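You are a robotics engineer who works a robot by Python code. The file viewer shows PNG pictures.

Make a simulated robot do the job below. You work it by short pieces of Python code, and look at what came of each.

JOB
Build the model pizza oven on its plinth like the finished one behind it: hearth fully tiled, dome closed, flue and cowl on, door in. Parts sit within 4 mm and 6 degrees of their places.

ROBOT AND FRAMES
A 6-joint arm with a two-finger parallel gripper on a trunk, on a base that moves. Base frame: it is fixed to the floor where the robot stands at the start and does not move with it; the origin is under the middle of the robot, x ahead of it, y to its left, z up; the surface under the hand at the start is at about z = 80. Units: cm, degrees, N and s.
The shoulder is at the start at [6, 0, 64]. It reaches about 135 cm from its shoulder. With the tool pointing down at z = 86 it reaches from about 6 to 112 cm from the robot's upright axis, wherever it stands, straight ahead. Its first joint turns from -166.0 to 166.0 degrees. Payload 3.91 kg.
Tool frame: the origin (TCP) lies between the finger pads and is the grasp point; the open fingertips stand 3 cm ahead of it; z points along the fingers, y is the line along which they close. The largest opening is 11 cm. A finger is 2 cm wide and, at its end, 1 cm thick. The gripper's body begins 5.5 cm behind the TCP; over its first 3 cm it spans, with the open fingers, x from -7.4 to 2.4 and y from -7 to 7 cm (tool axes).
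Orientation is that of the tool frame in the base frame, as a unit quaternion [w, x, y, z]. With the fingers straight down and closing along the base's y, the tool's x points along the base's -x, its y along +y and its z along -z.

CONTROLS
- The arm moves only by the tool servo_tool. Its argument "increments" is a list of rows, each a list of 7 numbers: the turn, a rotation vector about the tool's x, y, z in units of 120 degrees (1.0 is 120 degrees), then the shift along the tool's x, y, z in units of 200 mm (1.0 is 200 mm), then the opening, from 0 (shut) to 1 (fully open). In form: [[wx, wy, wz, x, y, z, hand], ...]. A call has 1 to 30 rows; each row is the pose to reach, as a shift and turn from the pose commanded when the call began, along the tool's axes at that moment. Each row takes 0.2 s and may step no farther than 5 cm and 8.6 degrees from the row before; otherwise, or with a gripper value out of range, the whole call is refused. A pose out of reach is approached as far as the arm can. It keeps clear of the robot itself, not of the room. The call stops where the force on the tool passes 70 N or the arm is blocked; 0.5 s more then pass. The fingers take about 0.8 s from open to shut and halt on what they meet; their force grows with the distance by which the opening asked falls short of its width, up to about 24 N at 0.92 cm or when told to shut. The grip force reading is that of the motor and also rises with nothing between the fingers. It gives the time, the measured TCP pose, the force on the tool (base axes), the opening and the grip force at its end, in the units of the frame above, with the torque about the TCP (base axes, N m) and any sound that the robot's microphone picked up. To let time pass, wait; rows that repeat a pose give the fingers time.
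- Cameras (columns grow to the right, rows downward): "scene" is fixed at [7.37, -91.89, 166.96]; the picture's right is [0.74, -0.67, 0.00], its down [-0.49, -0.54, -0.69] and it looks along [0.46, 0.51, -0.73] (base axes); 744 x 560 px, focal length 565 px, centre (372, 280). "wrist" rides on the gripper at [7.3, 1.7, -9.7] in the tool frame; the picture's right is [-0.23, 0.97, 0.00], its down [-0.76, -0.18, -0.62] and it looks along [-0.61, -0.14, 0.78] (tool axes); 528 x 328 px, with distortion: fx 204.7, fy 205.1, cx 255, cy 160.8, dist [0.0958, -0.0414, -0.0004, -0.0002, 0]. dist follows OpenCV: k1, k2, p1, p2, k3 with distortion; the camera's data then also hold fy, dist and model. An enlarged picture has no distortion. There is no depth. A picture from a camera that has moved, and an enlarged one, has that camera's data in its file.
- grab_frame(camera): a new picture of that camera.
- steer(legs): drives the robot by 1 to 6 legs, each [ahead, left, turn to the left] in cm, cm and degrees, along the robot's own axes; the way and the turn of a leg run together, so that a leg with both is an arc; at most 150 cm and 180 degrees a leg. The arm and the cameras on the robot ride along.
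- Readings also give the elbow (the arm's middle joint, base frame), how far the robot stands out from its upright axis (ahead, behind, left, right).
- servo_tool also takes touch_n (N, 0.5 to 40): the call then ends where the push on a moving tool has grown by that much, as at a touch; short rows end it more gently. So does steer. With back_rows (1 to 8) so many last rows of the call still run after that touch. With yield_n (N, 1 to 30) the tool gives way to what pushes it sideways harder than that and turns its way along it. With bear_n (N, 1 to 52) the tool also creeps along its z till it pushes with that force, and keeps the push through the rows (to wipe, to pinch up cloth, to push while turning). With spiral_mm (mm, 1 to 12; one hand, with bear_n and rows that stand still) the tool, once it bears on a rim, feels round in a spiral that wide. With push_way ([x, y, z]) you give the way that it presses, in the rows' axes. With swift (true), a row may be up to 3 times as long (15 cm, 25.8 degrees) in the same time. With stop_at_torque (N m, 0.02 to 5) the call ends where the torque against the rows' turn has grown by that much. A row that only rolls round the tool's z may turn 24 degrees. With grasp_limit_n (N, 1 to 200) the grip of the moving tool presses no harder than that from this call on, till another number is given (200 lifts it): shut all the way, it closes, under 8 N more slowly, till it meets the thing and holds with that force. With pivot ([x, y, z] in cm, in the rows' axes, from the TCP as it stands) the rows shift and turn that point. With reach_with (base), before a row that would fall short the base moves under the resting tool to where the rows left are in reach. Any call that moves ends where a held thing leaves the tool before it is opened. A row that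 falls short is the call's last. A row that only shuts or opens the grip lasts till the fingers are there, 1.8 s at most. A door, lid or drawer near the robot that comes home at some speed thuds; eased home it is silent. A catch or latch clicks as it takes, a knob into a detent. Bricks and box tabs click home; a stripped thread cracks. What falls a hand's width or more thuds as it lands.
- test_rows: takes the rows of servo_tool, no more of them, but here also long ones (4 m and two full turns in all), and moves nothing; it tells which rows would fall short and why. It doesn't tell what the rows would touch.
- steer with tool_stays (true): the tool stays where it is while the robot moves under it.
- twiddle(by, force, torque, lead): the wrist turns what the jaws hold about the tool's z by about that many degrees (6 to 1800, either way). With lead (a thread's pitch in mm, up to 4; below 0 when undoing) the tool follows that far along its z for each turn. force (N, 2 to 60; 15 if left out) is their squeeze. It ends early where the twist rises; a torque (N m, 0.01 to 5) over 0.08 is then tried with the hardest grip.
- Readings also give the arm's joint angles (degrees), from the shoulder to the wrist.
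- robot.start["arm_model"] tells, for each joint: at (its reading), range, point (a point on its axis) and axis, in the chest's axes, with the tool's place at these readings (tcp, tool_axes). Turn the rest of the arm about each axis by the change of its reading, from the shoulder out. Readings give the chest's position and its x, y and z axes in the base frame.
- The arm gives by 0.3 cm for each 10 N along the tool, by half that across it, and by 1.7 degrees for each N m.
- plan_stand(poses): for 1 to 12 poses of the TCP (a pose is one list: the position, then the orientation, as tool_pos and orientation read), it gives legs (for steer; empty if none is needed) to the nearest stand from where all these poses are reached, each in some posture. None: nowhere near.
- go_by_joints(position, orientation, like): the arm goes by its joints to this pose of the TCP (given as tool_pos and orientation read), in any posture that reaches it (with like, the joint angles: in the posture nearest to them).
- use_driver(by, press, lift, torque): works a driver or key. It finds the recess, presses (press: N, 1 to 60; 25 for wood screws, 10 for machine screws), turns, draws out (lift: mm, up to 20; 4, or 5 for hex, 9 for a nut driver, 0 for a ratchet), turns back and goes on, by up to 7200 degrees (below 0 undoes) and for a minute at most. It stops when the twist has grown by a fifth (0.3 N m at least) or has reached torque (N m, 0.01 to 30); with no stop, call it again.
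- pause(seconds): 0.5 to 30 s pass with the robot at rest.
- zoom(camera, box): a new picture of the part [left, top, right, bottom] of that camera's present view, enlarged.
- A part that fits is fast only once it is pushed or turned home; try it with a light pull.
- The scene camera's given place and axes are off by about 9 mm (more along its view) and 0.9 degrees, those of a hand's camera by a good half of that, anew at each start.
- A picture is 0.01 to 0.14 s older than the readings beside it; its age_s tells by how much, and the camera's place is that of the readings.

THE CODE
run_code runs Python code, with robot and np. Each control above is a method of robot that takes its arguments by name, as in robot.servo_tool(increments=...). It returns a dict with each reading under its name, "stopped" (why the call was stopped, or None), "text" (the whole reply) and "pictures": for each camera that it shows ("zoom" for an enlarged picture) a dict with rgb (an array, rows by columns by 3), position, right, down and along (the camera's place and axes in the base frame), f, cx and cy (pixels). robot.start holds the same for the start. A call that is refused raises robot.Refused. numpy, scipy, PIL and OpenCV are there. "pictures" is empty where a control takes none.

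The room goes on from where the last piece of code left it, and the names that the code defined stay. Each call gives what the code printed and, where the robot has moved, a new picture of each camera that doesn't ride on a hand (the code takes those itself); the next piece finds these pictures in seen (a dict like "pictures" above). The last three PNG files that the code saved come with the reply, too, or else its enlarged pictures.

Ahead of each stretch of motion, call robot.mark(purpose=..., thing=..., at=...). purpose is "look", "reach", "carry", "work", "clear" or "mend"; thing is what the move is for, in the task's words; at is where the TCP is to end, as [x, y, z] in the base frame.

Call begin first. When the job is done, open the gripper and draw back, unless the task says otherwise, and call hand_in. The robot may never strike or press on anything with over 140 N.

Request:
begin()

```text
The code runs in /workdir/runs/start0.
clock: 0.0
tool_pos: [57.2, -15.55, 108.52]
orientation: [0.0, 0.0, 1.0, 0.001]
force: [-0.9, -0.1, -0.9]
torque: [0.0, 0.02, -0.01]
width: 11.01
gripper_force: 0.2
joint angles: [16.9, -5.7, 0.0, 94.5, 0.0, 91.1, -16.9]
elbow: [4.72, 0.3, 123.4]
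robot x, y, heading: [-0.27, 0.36, -0.1]
stands out: [69.5, 30.5, 30.5, 30.5]
chest position: [6.22, -0.08, 63.98]
chest axes: [[1.0, 0.0, -0.0025], [0.0, 1.0, 0.0005], [0.0025, -0.0005, 1.0]]
at 0 s; pictures: scene
```

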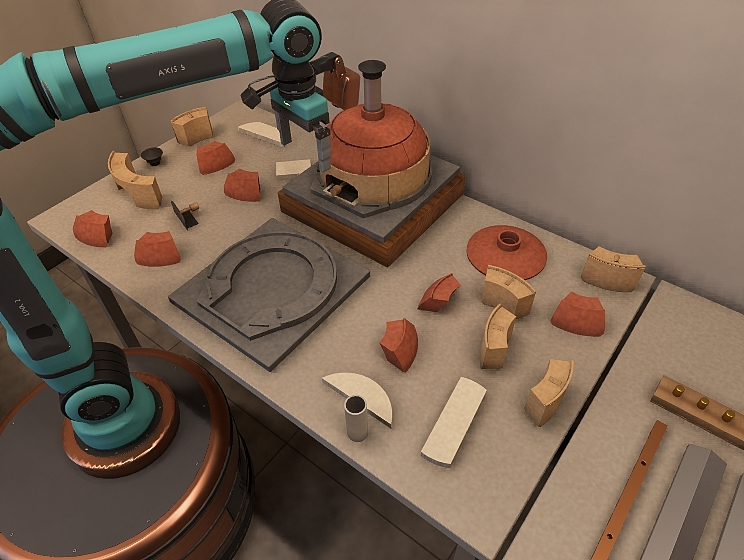

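```python
import numpy as np, cv2
from PIL import Image
print(robot.start.keys())
print({k:v for k,v in robot.start.items() if k not in ('pictures',)})
def sv(p,name):
    Image.fromarray(p['rgb'] if isinstance(p,dict) else p).save(name)
r=robot.zoom(camera='scene',box=[260,40,480,270]); z1=r['pictures']['zoom']; sv(z1,'a.png'); print({k:v for k,v in z1.items() if k!='rgb'}, z1['rgb'].shape)
r=robot.zoom(camera='scene',box=[160,205,380,375]); z2=r['pictures']['zoom']; sv(z2,'b.png')
r=robot.grab_frame(camera='wrist'); w0=r['pictures']['wrist']; sv(w0,'c.png'); print({k:v for k,v in w0.items() if k!='rgb'})
```

```text
dict_keys(['stopped', 'text', 'clock', 'tool_pos', 'orientation', 'force', 'torque', 'width', 'gripper_force', 'joint angles', 'elbow', 'robot x, y, heading', 'stands out', 'chest position', 'chest axes', 'pictures', 'arm_model'])
{'stopped': None, 'text': 'clock: 0.0\ntool_pos: [57.2, -15.55, 108.52]\norientation: [0.0, 0.0, 1.0, 0.001]\nforce: [-0.9, -0.1, -0.9]\ntorque: [0.0, 0.02, -0.01]\nwidth: 11.01\ngripper_force: 0.2\njoint angles: [16.9, -5.7, 0.0, 94.5, 0.0, 91.1, -16.9]\nelbow: [4.72, 0.3, 123.4]\nrobot x, y, heading: [-0.27, 0.36, -0.1]\nstands out: [69.5, 30.5, 30.5, 30.5]\nchest position: [6.22, -0.08, 63.98]\nchest axes: [[1.0, 0.0, -0.0025], [0.0, 1.0, 0.0005], [0.0025, -0.0005, 1.0]]', 'clock': 0.0, 'tool_pos': [57.2, -15.55, 108.52], 'orientation': [0.0, 0.0, 1.0, 0.001], 'force': [-0.9, -0.1, -0.9], 'torque': [0.0, 0.02, -0.01], 'width': 11.01, 'gripper_force': 0.2, 'joint angles': [16.9, -5.7, 0.0, 94.5, 0.0, 91.1, -16.9], 'elbow': [4.72, 0.3, 123.4], 'robot x, y, heading': [-0.27, 0.36, -0.1], 'stands out': [69.5, 30.5, 30.5, 30.5], 'chest position': [6.22, -0.08, 63.98], 'chest axes': [[1.0, 0.0, -0.0025], [0.0, 1.0, 0.0005], [0.0025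, -0.0005, 1.0]], 'arm_model': {'at': [16.88, -5.72, 0.0, 94.48, -0.01, 91.12, -16.89], 'range': [[-164.0, 164.0], [-84.0, 118.0], [0.0, 0.0], [2.0, 147.0], [-164.0, 164.0], [-115.0, 115.0], [-172.0, 172.0]], 'point': [[-0.12, 0.02, -14.93], [-0.16, 0.03, 0.07], [-1.9, 0.55, 17.76], [-1.55, 0.44, 59.51], [15.09, -4.62, 64.55], [50.68, -15.42, 65.45], [50.72, -15.43, 58.45]], 'axis': [[0.0025, -0.0005, -1.0], [0.2904, 0.9569, 0.0003], [0.0, 0.0, 0.0], [0.2904, 0.9569, 0.0003], [0.9566, -0.2904, 0.0241], [0.2905, 0.9569, 0.0], [0.0045, -0.0013, -1.0]], 'slides': [False, False, False, False, False, False, False], 'tcp': [50.78, -15.45, 44.95], 'tool_axes': [[-1.0, -0.0001, -0.0045], [-0.0001, 1.0, -0.0013], [0.0045, -0.0013, -1.0]]}}
{'position': array([  7.37, -91.89, 166.96]), 'right': array([ 0.7384, -0.6744,  0.    ]), 'down': array([-0.491 , -0.5376, -0.6856]), 'along': array([ 0.4623,  0.5062, -0.728 ]), 'f': 1376.6, 'cx': 376.9, 'cy': 584.3, 'age_s': 0.044} (560, 744, 3)
{'position': array([ 49.97, -13.97, 118.41]), 'right': array([ 0.227 ,  0.9739, -0.001 ]), 'down': array([ 0.7622, -0.177 ,  0.6226]), 'along': array([ 0.6062, -0.142 , -0.7826]), 'f': 204.7, 'cx': 255.0, 'cy': 160.8, 'fy': 205.1, 'dist': array([ 0.0958, -0.0414, -0.0004, -0.0002,  0.    ]), 'model': 'radial', 'age_s': 0.02}
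at 0 s; pictures: a.png, b.png, c.png
```

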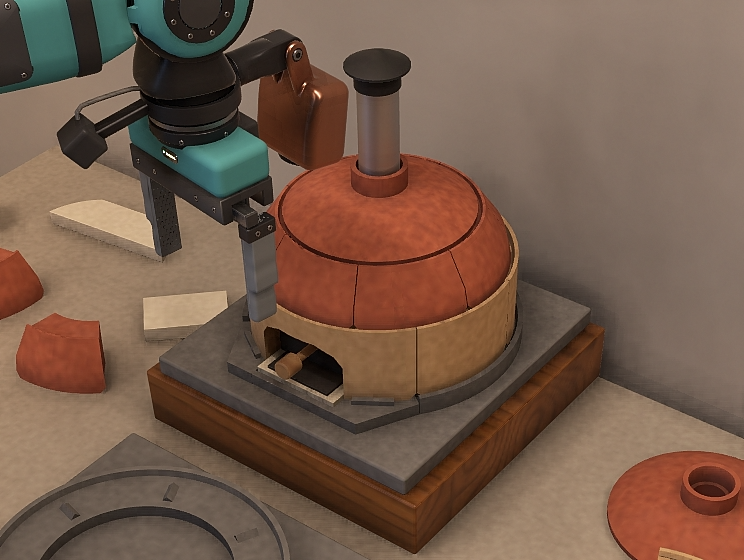

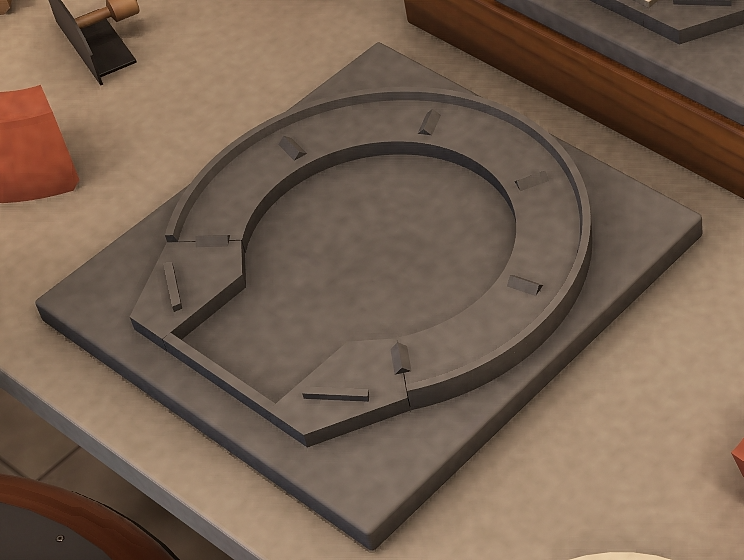

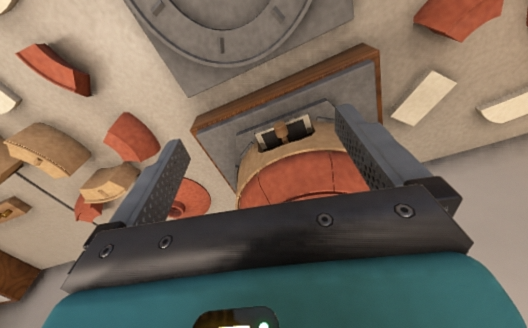

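```python
def zm(cam,box,name=None):
    r=robot.zoom(camera=cam,box=list(box)); z=r['pictures']['zoom']
    if name: sv(z,name)
    return z
zl=zm('scene',[60,95,280,275],'a.png')
zr=zm('scene',[400,210,660,405],'b.png')
zf=zm('scene',[310,305,530,475],'c.png')
```

```text
at 0 s; pictures: a.png, b.png, c.png
```

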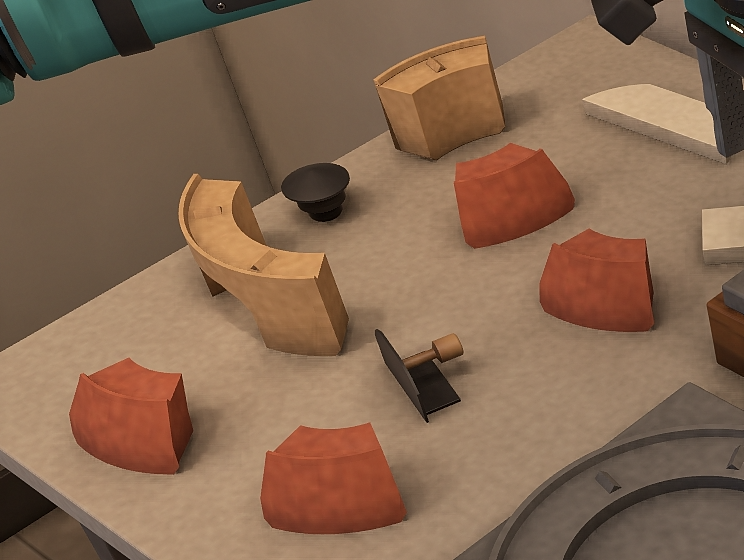

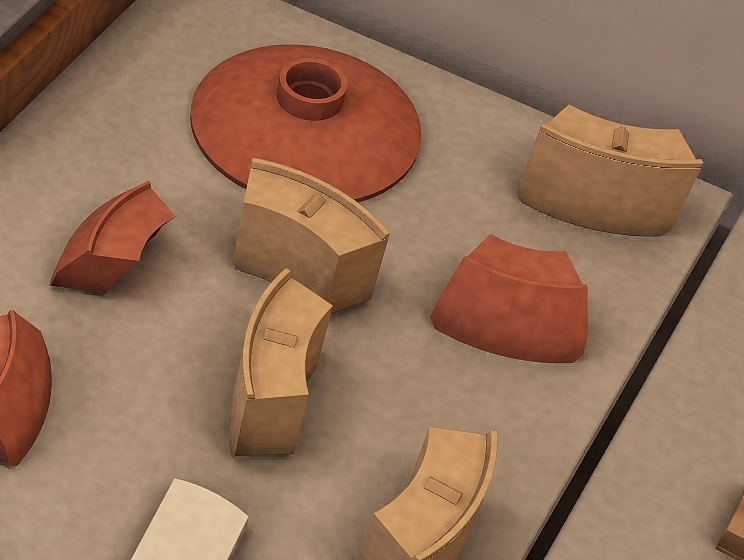

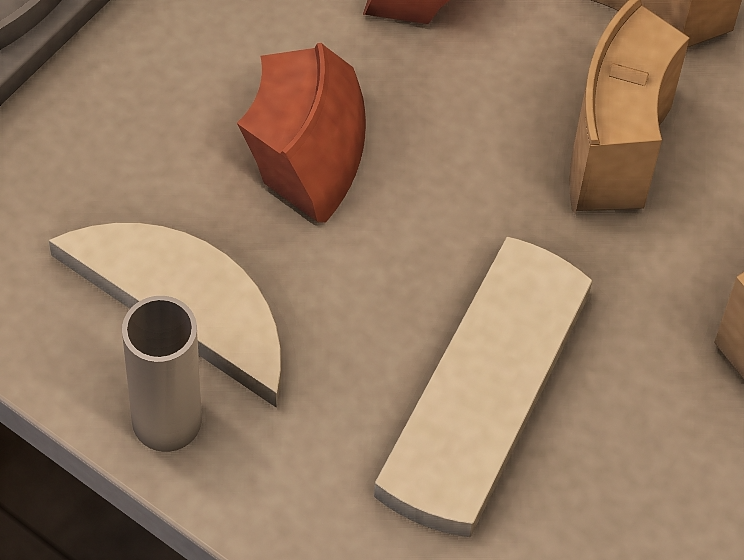

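```python
a=zm('scene',[300,140,424,233],'a.png')
b=zm('scene',[315,50,439,143],'b.png')
c=zm('wrist',[235,90,345,170],'c.png')
print({k:v for k,v in c.items() if k!='rgb'},c['rgb'].shape)
```

```text
{'position': array([ 49.97, -13.97, 118.41]), 'right': array([ 0.227 ,  0.9739, -0.001 ]), 'down': array([ 0.7622, -0.177 ,  0.6226]), 'along': array([ 0.6062, -0.142 , -0.7826]), 'f': 851.0, 'cx': 121.4, 'cy': 290.3, 'age_s': 0.02} (328, 528, 3)
at 0 s; pictures: a.png, b.png, c.png
```

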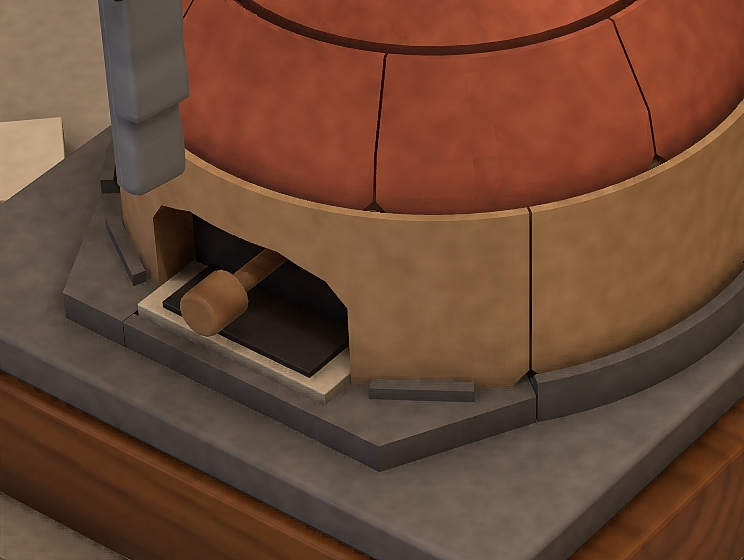

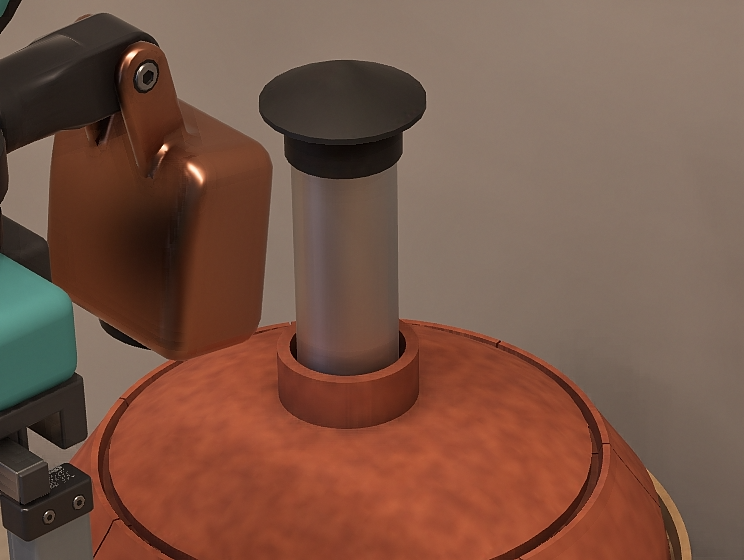

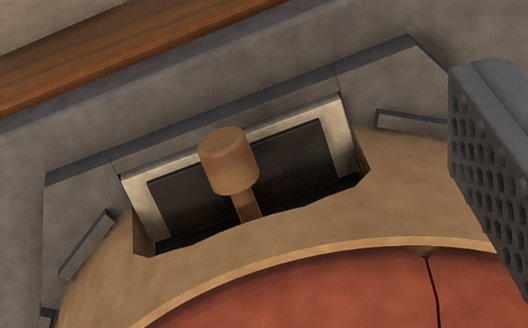

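```python
a=zm('scene',[150,185,230,245],'a.png')
b=zm('scene',[90,135,200,218],'b.png')
c=zm('scene',[220,105,344,198],'c.png')
```

```text
at 0 s; pictures: a.png, b.png, c.png
```

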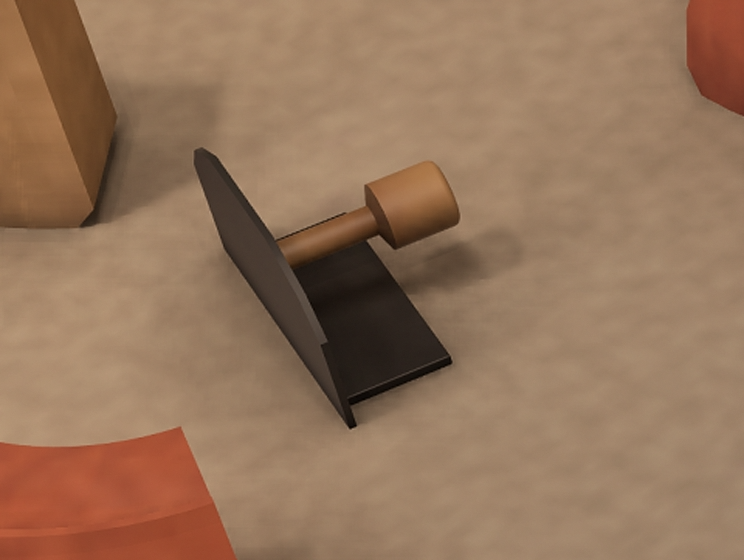

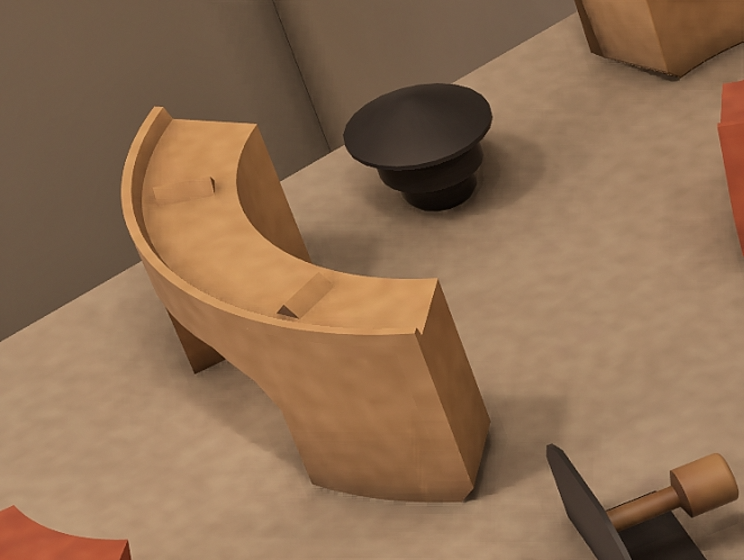

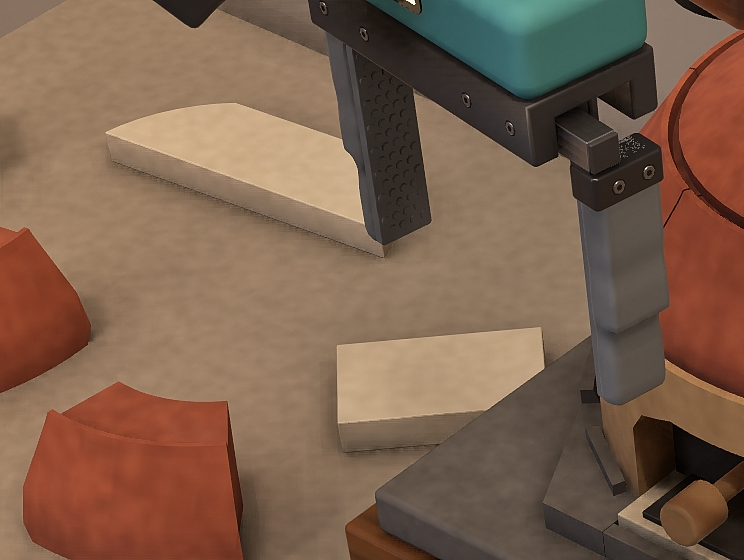

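```python
a=zm('scene',[185,260,309,353],'a.png')
b=zm('scene',[225,215,349,308],'b.png')
c=zm('wrist',[120,0,380,130],'c.png')
```

```text
at 0 s; pictures: a.png, b.png, c.png
```

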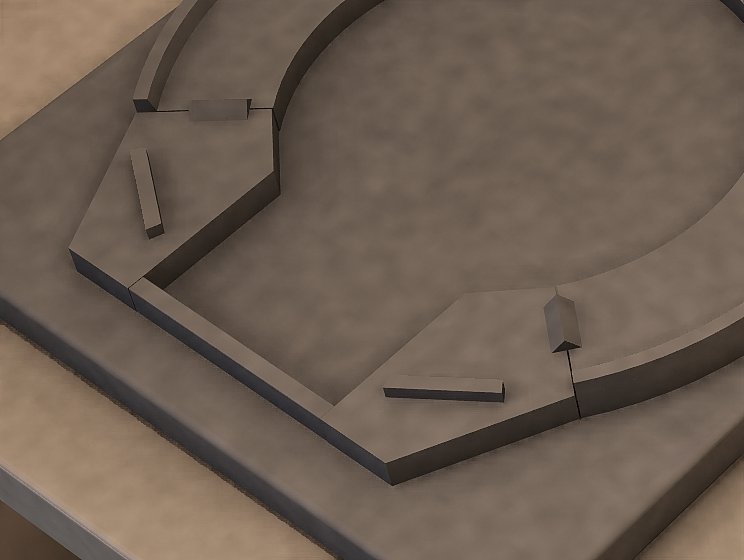

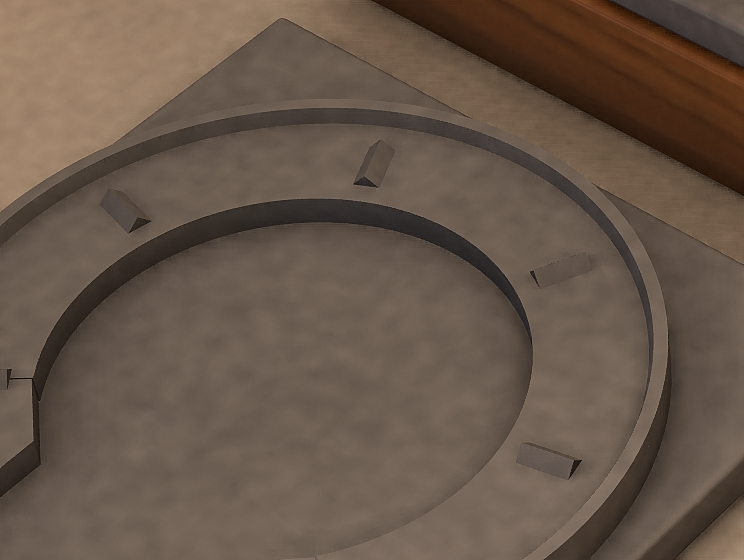

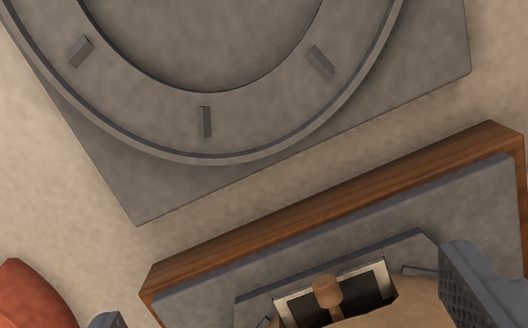

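```python
a=zm('scene',[305,355,429,448],'a.png')
b=zm('scene',[395,370,527,469],'b.png')
c=zm('wrist',[380,50,528,142],'c.png')
```

```text
at 0 s; pictures: a.png, b.png, c.png
```

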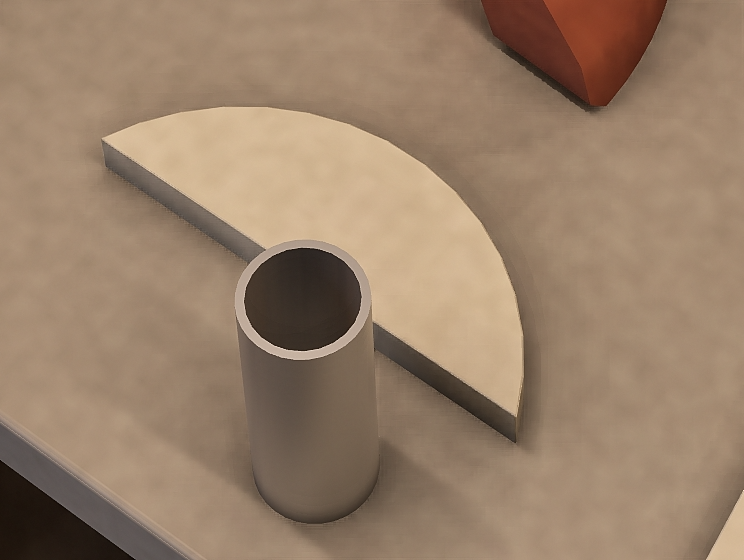

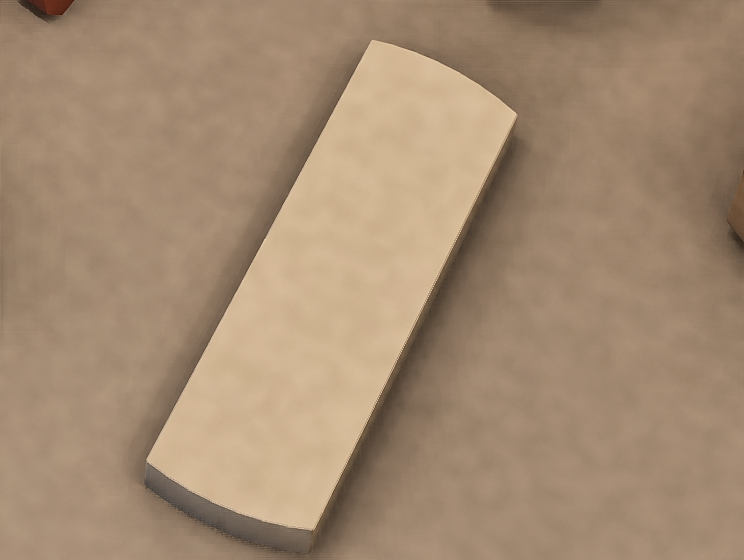

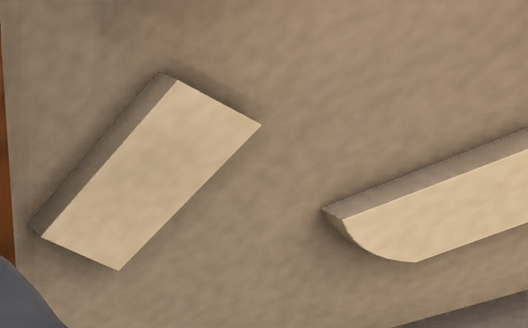

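```python
import time, os
from scipy.spatial.transform import Rotation as Rot, Slerp
from scipy.optimize import least_squares
np.set_printoptions(precision=3,suppress=True,linewidth=170)
print({k:v for k,v in robot.start['pictures']['scene'].items() if k!='rgb'})
t=time.time()
for box in ([0,0,124,93],[124,93,248,186],[300,200,424,293]):
    z=zm('scene',box); print(box,z['f'],z['cx'],z['cy'])
for box in ([0,0,88,54],[220,130,308,184],[440,0,528,54],[0,0,528,328],[0,0,264,164]):
    z=zm('wrist',box); print(box,z['f'],z['cx'],z['cy'],z['position'],z['along'])
print(time.time()-t)
sv(zm('wrist',[0,0,528,328]),'a.png')
print(os.cpu_count())
```

```text
{'position': array([  7.37, -91.89, 166.96]), 'right': array([ 0.738, -0.674,  0.   ]), 'down': array([-0.491, -0.538, -0.686]), 'along': array([ 0.462,  0.506, -0.728]), 'f': 565.4, 'cx': 372.0, 'cy': 280.0, 'age_s': 0.044}
[0, 0, 124, 93] 3392.4 2232.0 1680.0
[124, 93, 248, 186] 3392.4 1488.0 1123.0
[300, 200, 424, 293] 3392.4 432.0 481.0
[0, 0, 88, 54] 1182.4 1441.0 908.4 [ 49.97 -13.97 118.41] [ 0.606 -0.142 -0.783]
[220, 130, 308, 184] 1234.7 210.3 186.9 [ 49.97 -13.97 118.41] [ 0.606 -0.142 -0.783]
[440, 0, 528, 54] 1057.1 -905.3 845.5 [ 49.97 -13.97 118.41] [ 0.606 -0.142 -0.783]
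[0, 0, 528, 328] 200.0 248.3 159.0 [ 49.97 -13.97 118.41] [ 0.606 -0.142 -0.783]
[0, 0, 264, 164] 418.1 509.5 321.0 [ 49.97 -13.97 118.41] [ 0.606 -0.142 -0.783]
3.344738006591797
2
at 0 s; pictures: a.png
```

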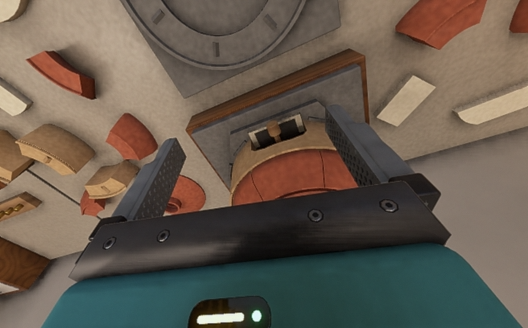

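```python
def orth(M):
    U,S,Vt=np.linalg.svd(M); return U@Vt
def q2R(q): return Rot.from_quat([q[1],q[2],q[3],q[0]]).as_matrix()
def R2q(R):
    x,y,z,w=Rot.from_matrix(R).as_quat(); return [w,x,y,z]
class View:
    # img in pixel-index coordinates: u = f*x/z + cx
    def __init__(s,kind,img,f,cx,cy,p0,R0,tp=None,tR=None):
        s.kind=kind; s.img=img; s.f=f; s.cx=cx; s.cy=cy; s.p0=np.array(p0,float); s.R0=R0; s.tp=tp; s.tR=tR; s.adj=np.zeros(6)
    def pose(s,cal=None,adj=None):
        c=(CAL[s.kind] if cal is None else cal); a=s.adj if adj is None else adj
        R=s.R0@Rot.from_rotvec(c[3:6]).as_matrix(); p=s.p0+s.R0@c[:3]
        if np.any(a): R=Rot.from_rotvec(a[3:]).as_matrix()@R; p=p+a[:3]
        return p,R
    def proj(s,P,cal=None,adj=None):
        p,R=s.pose(cal,adj); X=(np.asarray(P,float)-p)@R
        return np.stack([s.f*X[...,0]/X[...,2]+s.cx,s.f*X[...,1]/X[...,2]+s.cy],-1)
    def ray(s,uv):
        p,R=s.pose(); uv=np.asarray(uv,float)
        d=np.stack([(uv[...,0]-s.cx)/s.f,(uv[...,1]-s.cy)/s.f,np.ones(uv.shape[:-1])],-1)@R.T
        return p,d/np.linalg.norm(d,axis=-1,keepdims=True)
    def hit(s,uv,z):
        p,d=s.ray(uv); return p+d*((z-p[2])/d[...,2])[...,None]
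CAL={'scene':np.zeros(6),'wrist':np.zeros(6)}
def mosaic(cam,box,scale):
    l,t,r_,b=box
    W,H=(744,560) if cam=='scene' else (528,328)
    f0,cx0,cy0=(565.4,372,280) if cam=='scene' else (204.7,255,160.8)
    bw,bh=int(round(W/scale)),int(H/scale)
    F=f0*scale
    OW,OH=int((r_-l)*scale),int((b-t)*scale)
    CX,CY=(cx0-l)*scale-0.5,(cy0-t)*scale-0.5
    acc=np.zeros((OH,OW,3),np.float32); wt=np.zeros((OH,OW),np.float32)
    nx=max(1,int(np.ceil((r_-l-bw)/(bw*0.92)))+1); ny=max(1,int(np.ceil((b-t-bh)/(bh*0.92)))+1)
    for y in np.linspace(t,max(t,b-bh),ny):
        for x in np.linspace(l,max(l,r_-bw),nx):
            x=int(min(round(x),W-bw)); y=int(min(round(y),H-bh))
            rr=robot.zoom(camera=cam,box=[x,y,x+bw,y+bh]); z=rr['pictures']['zoom']
            k=F/z['f']; M=np.array([[k,0,CX-k*(z['cx']-0.5)],[0,k,CY-k*(z['cy']-0.5)]])
            h,w=z['rgb'].shape[:2]
            m=np.minimum(np.minimum(np.arange(w)+1,w-np.arange(w))[None,:],np.minimum(np.arange(h)+1,h-np.arange(h))[:,None]).astype(np.float32)
            mw=cv2.warpAffine(m,M,(OW,OH))**2
            acc+=cv2.warpAffine(z['rgb'].astype(np.float32),M,(OW,OH),flags=cv2.INTER_CUBIC,borderMode=cv2.BORDER_REPLICATE)*mw[...,None]; wt+=mw
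    img=np.clip(acc/np.maximum(wt,1e-6)[...,None],0,255).astype(np.uint8)
    R0=orth(np.stack([z['right'],z['down'],z['along']],1))
    v=View(cam,img,F,CX,CY,z['position'],R0); v.rr={k:x for k,x in rr.items() if k!='pictures'}
    return v
t=time.time()
S0=mosaic('scene',[20,50,670,490],6); print(S0.img.shape,time.time()-t)
W0=mosaic('wrist',[0,0,528,246],4); print(W0.img.shape,time.time()-t)
print(W0.rr)
sv(W0.img,'a.png')
```

```text
(2640, 3900, 3) 75.03673028945923
(984, 2112, 3) 85.34812140464783
{'stopped': None, 'text': '4.12 times; it has an f, cx and cy of its own', '4.12 times; it has an f, cx and cy of its own': ''}
at 0 s; pictures: none, as the robot has not moved
```

View /workdir/runs/start0/a.png

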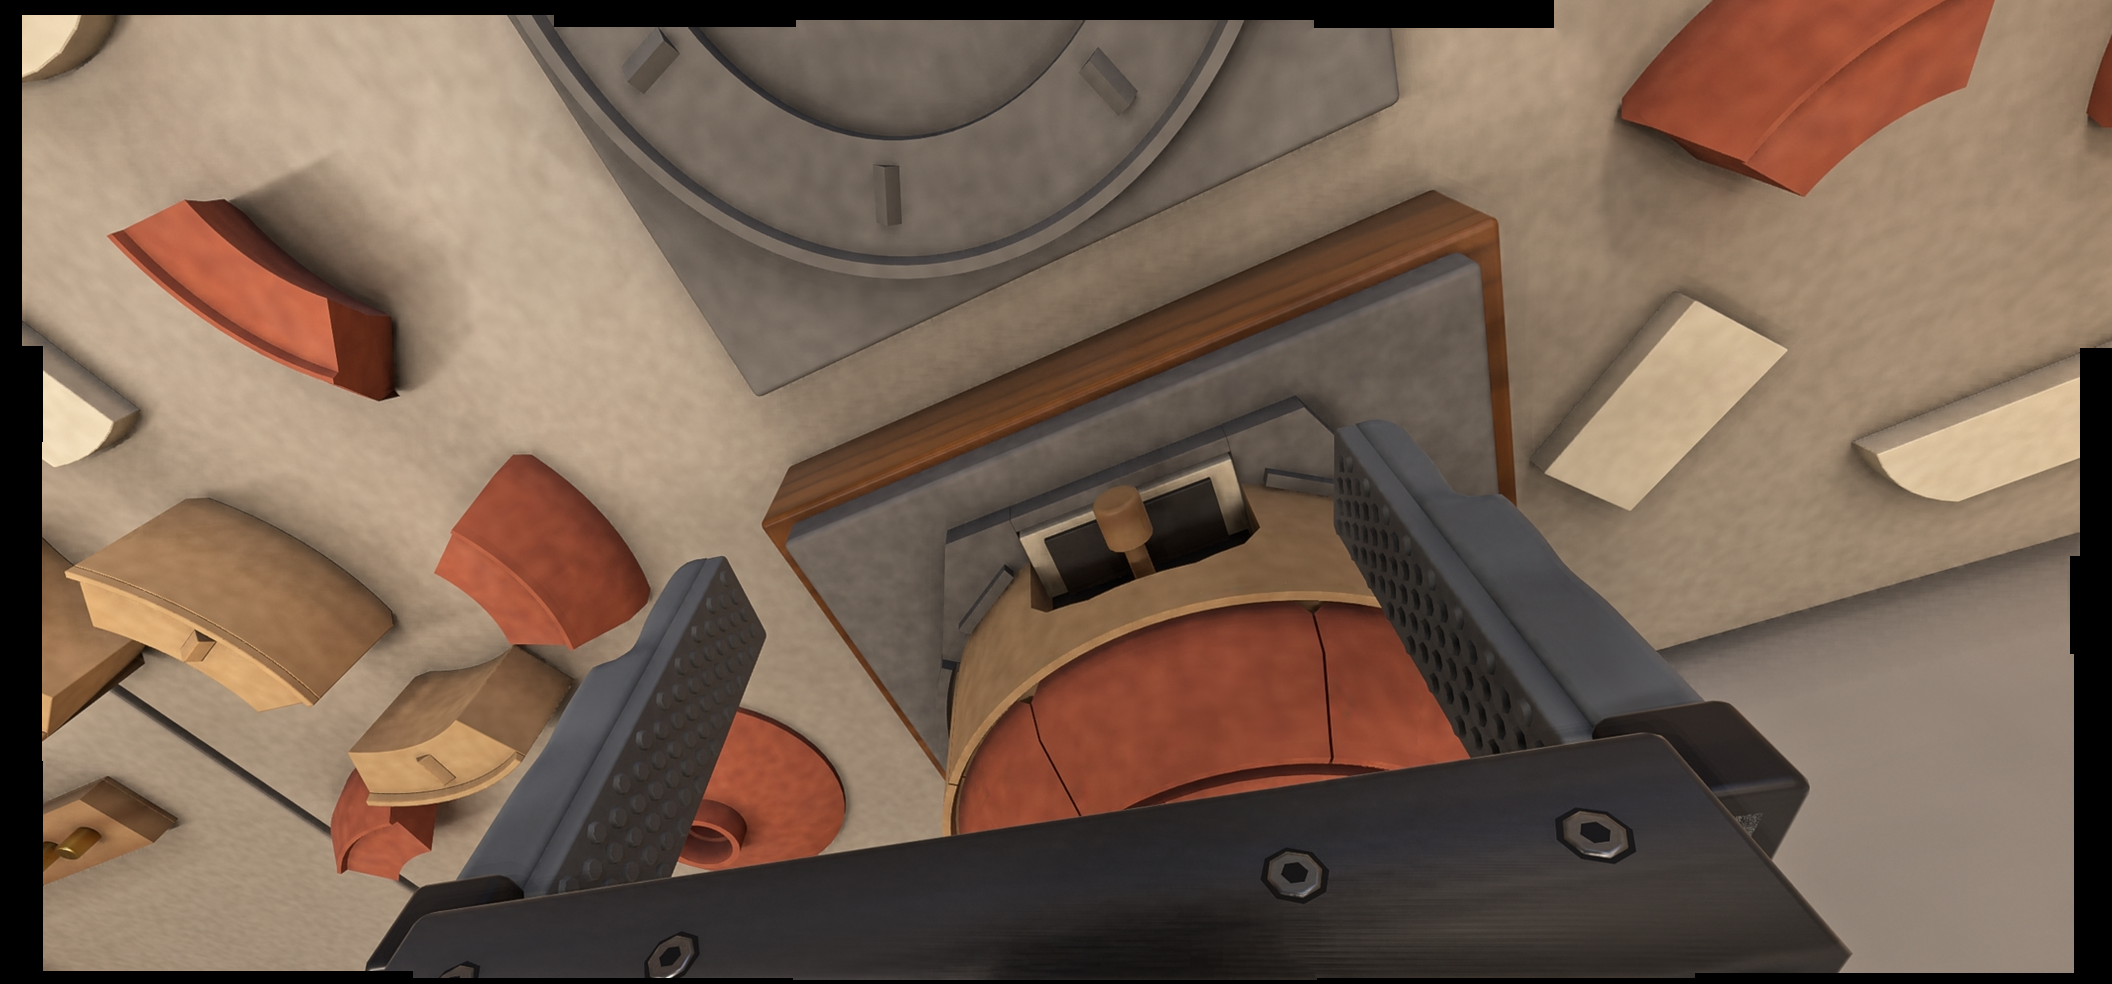

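```python
def zv(z):  # zoom dict -> View
    return View('scene',z['rgb'],z['f'],z['cx']-.5,z['cy']-.5,z['position'],orth(np.stack([z['right'],z['down'],z['along']],1)))
def crop(v,c,hw,hh=None,scale=1,grid=0):
    hh=hh or hw
    x0,y0=int(c[0]-hw),int(c[1]-hh)
    M=np.array([[scale,0,-x0*scale+(scale-1)/2],[0,scale,-y0*scale+(scale-1)/2]],float)
    return cv2.warpAffine(v.img,M,(int(2*hw*scale),int(2*hh*scale)),flags=cv2.INTER_CUBIC),M
vb=zv(z2)
for n,uv,z in [('plinth top corners',[[379,42],[702,215],[374,535],[36,302]],81.2),('bottom',[[702,232],[374,551],[38,319]],80)]:
    print(n,vb.hit(uv,z))
def height(v,ub,ut,z0):
    P=v.hit(ub,z0); f=lambda h: v.proj(P+[0,0,h[0]])-ut
    r=least_squares(f,[1.]); return P,r.x[0],r.fun
print(height(vb,[374,551],[374,535],80))
sv(S0.img[900:2000,850:2200],'a.png')
```

```text
plinth top corners [[ 58.089  -1.992  81.2  ]
 [ 63.451 -29.961  81.2  ]
 [ 33.491 -35.991  81.2  ]
 [ 28.168  -7.855  81.2  ]]
bottom [[ 63.204 -30.229  80.   ]
 [ 33.235 -36.084  80.   ]
 [ 27.859  -8.035  80.   ]]
(array([ 33.235, -36.084,  80.   ]), np.float64(1.4751732763566274), array([-3.496,  0.805]))
at 0 s; pictures: a.png
```

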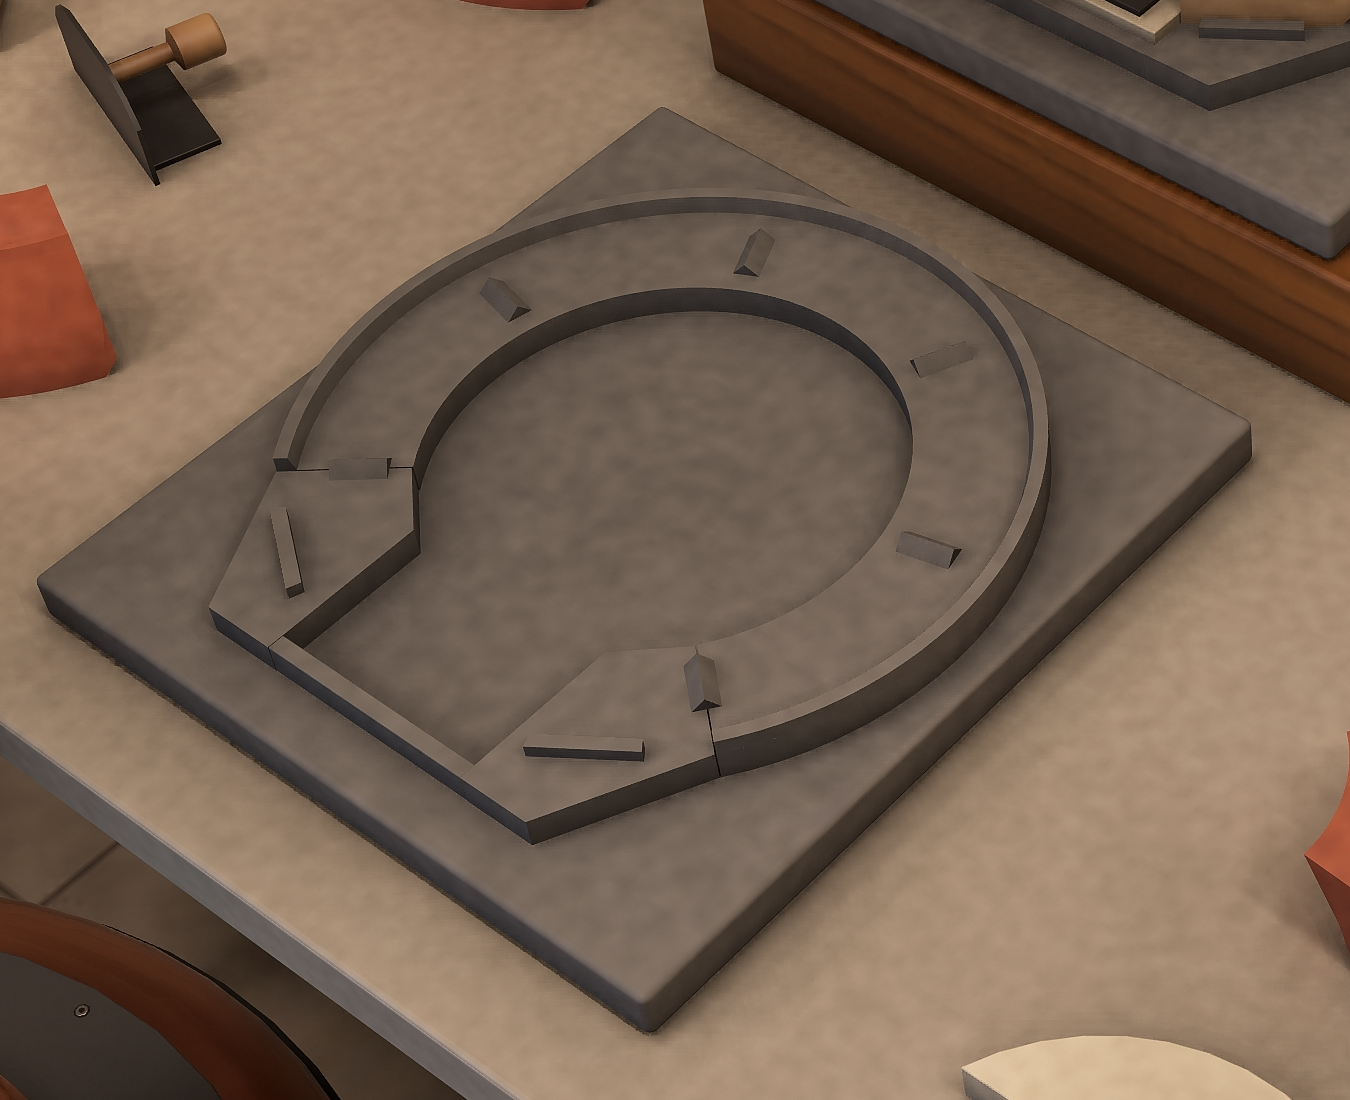

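View /workdir/runs/start0/a.png

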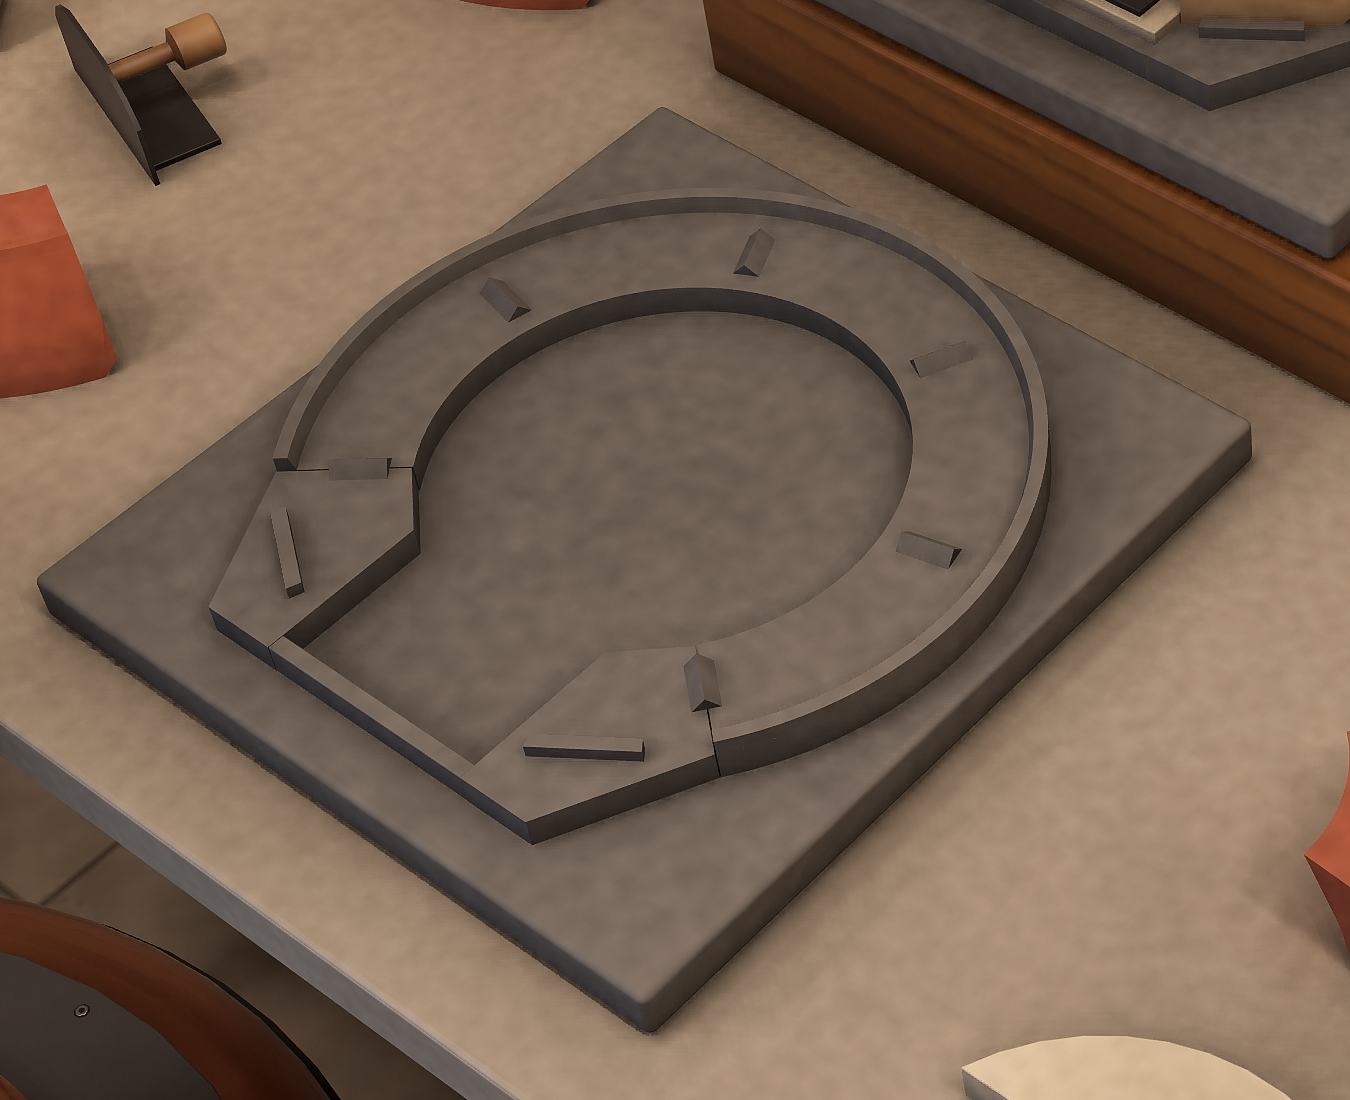

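```python
sv(S0.img[1000:1900,2200:3550],'a.png')
sv(S0.img[300:1350,280:1500],'b.png')
sv(S0.img[1550:2550,1750:3400],'c.png')
```

```text
at 0 s; pictures: a.png, b.png, c.png
```

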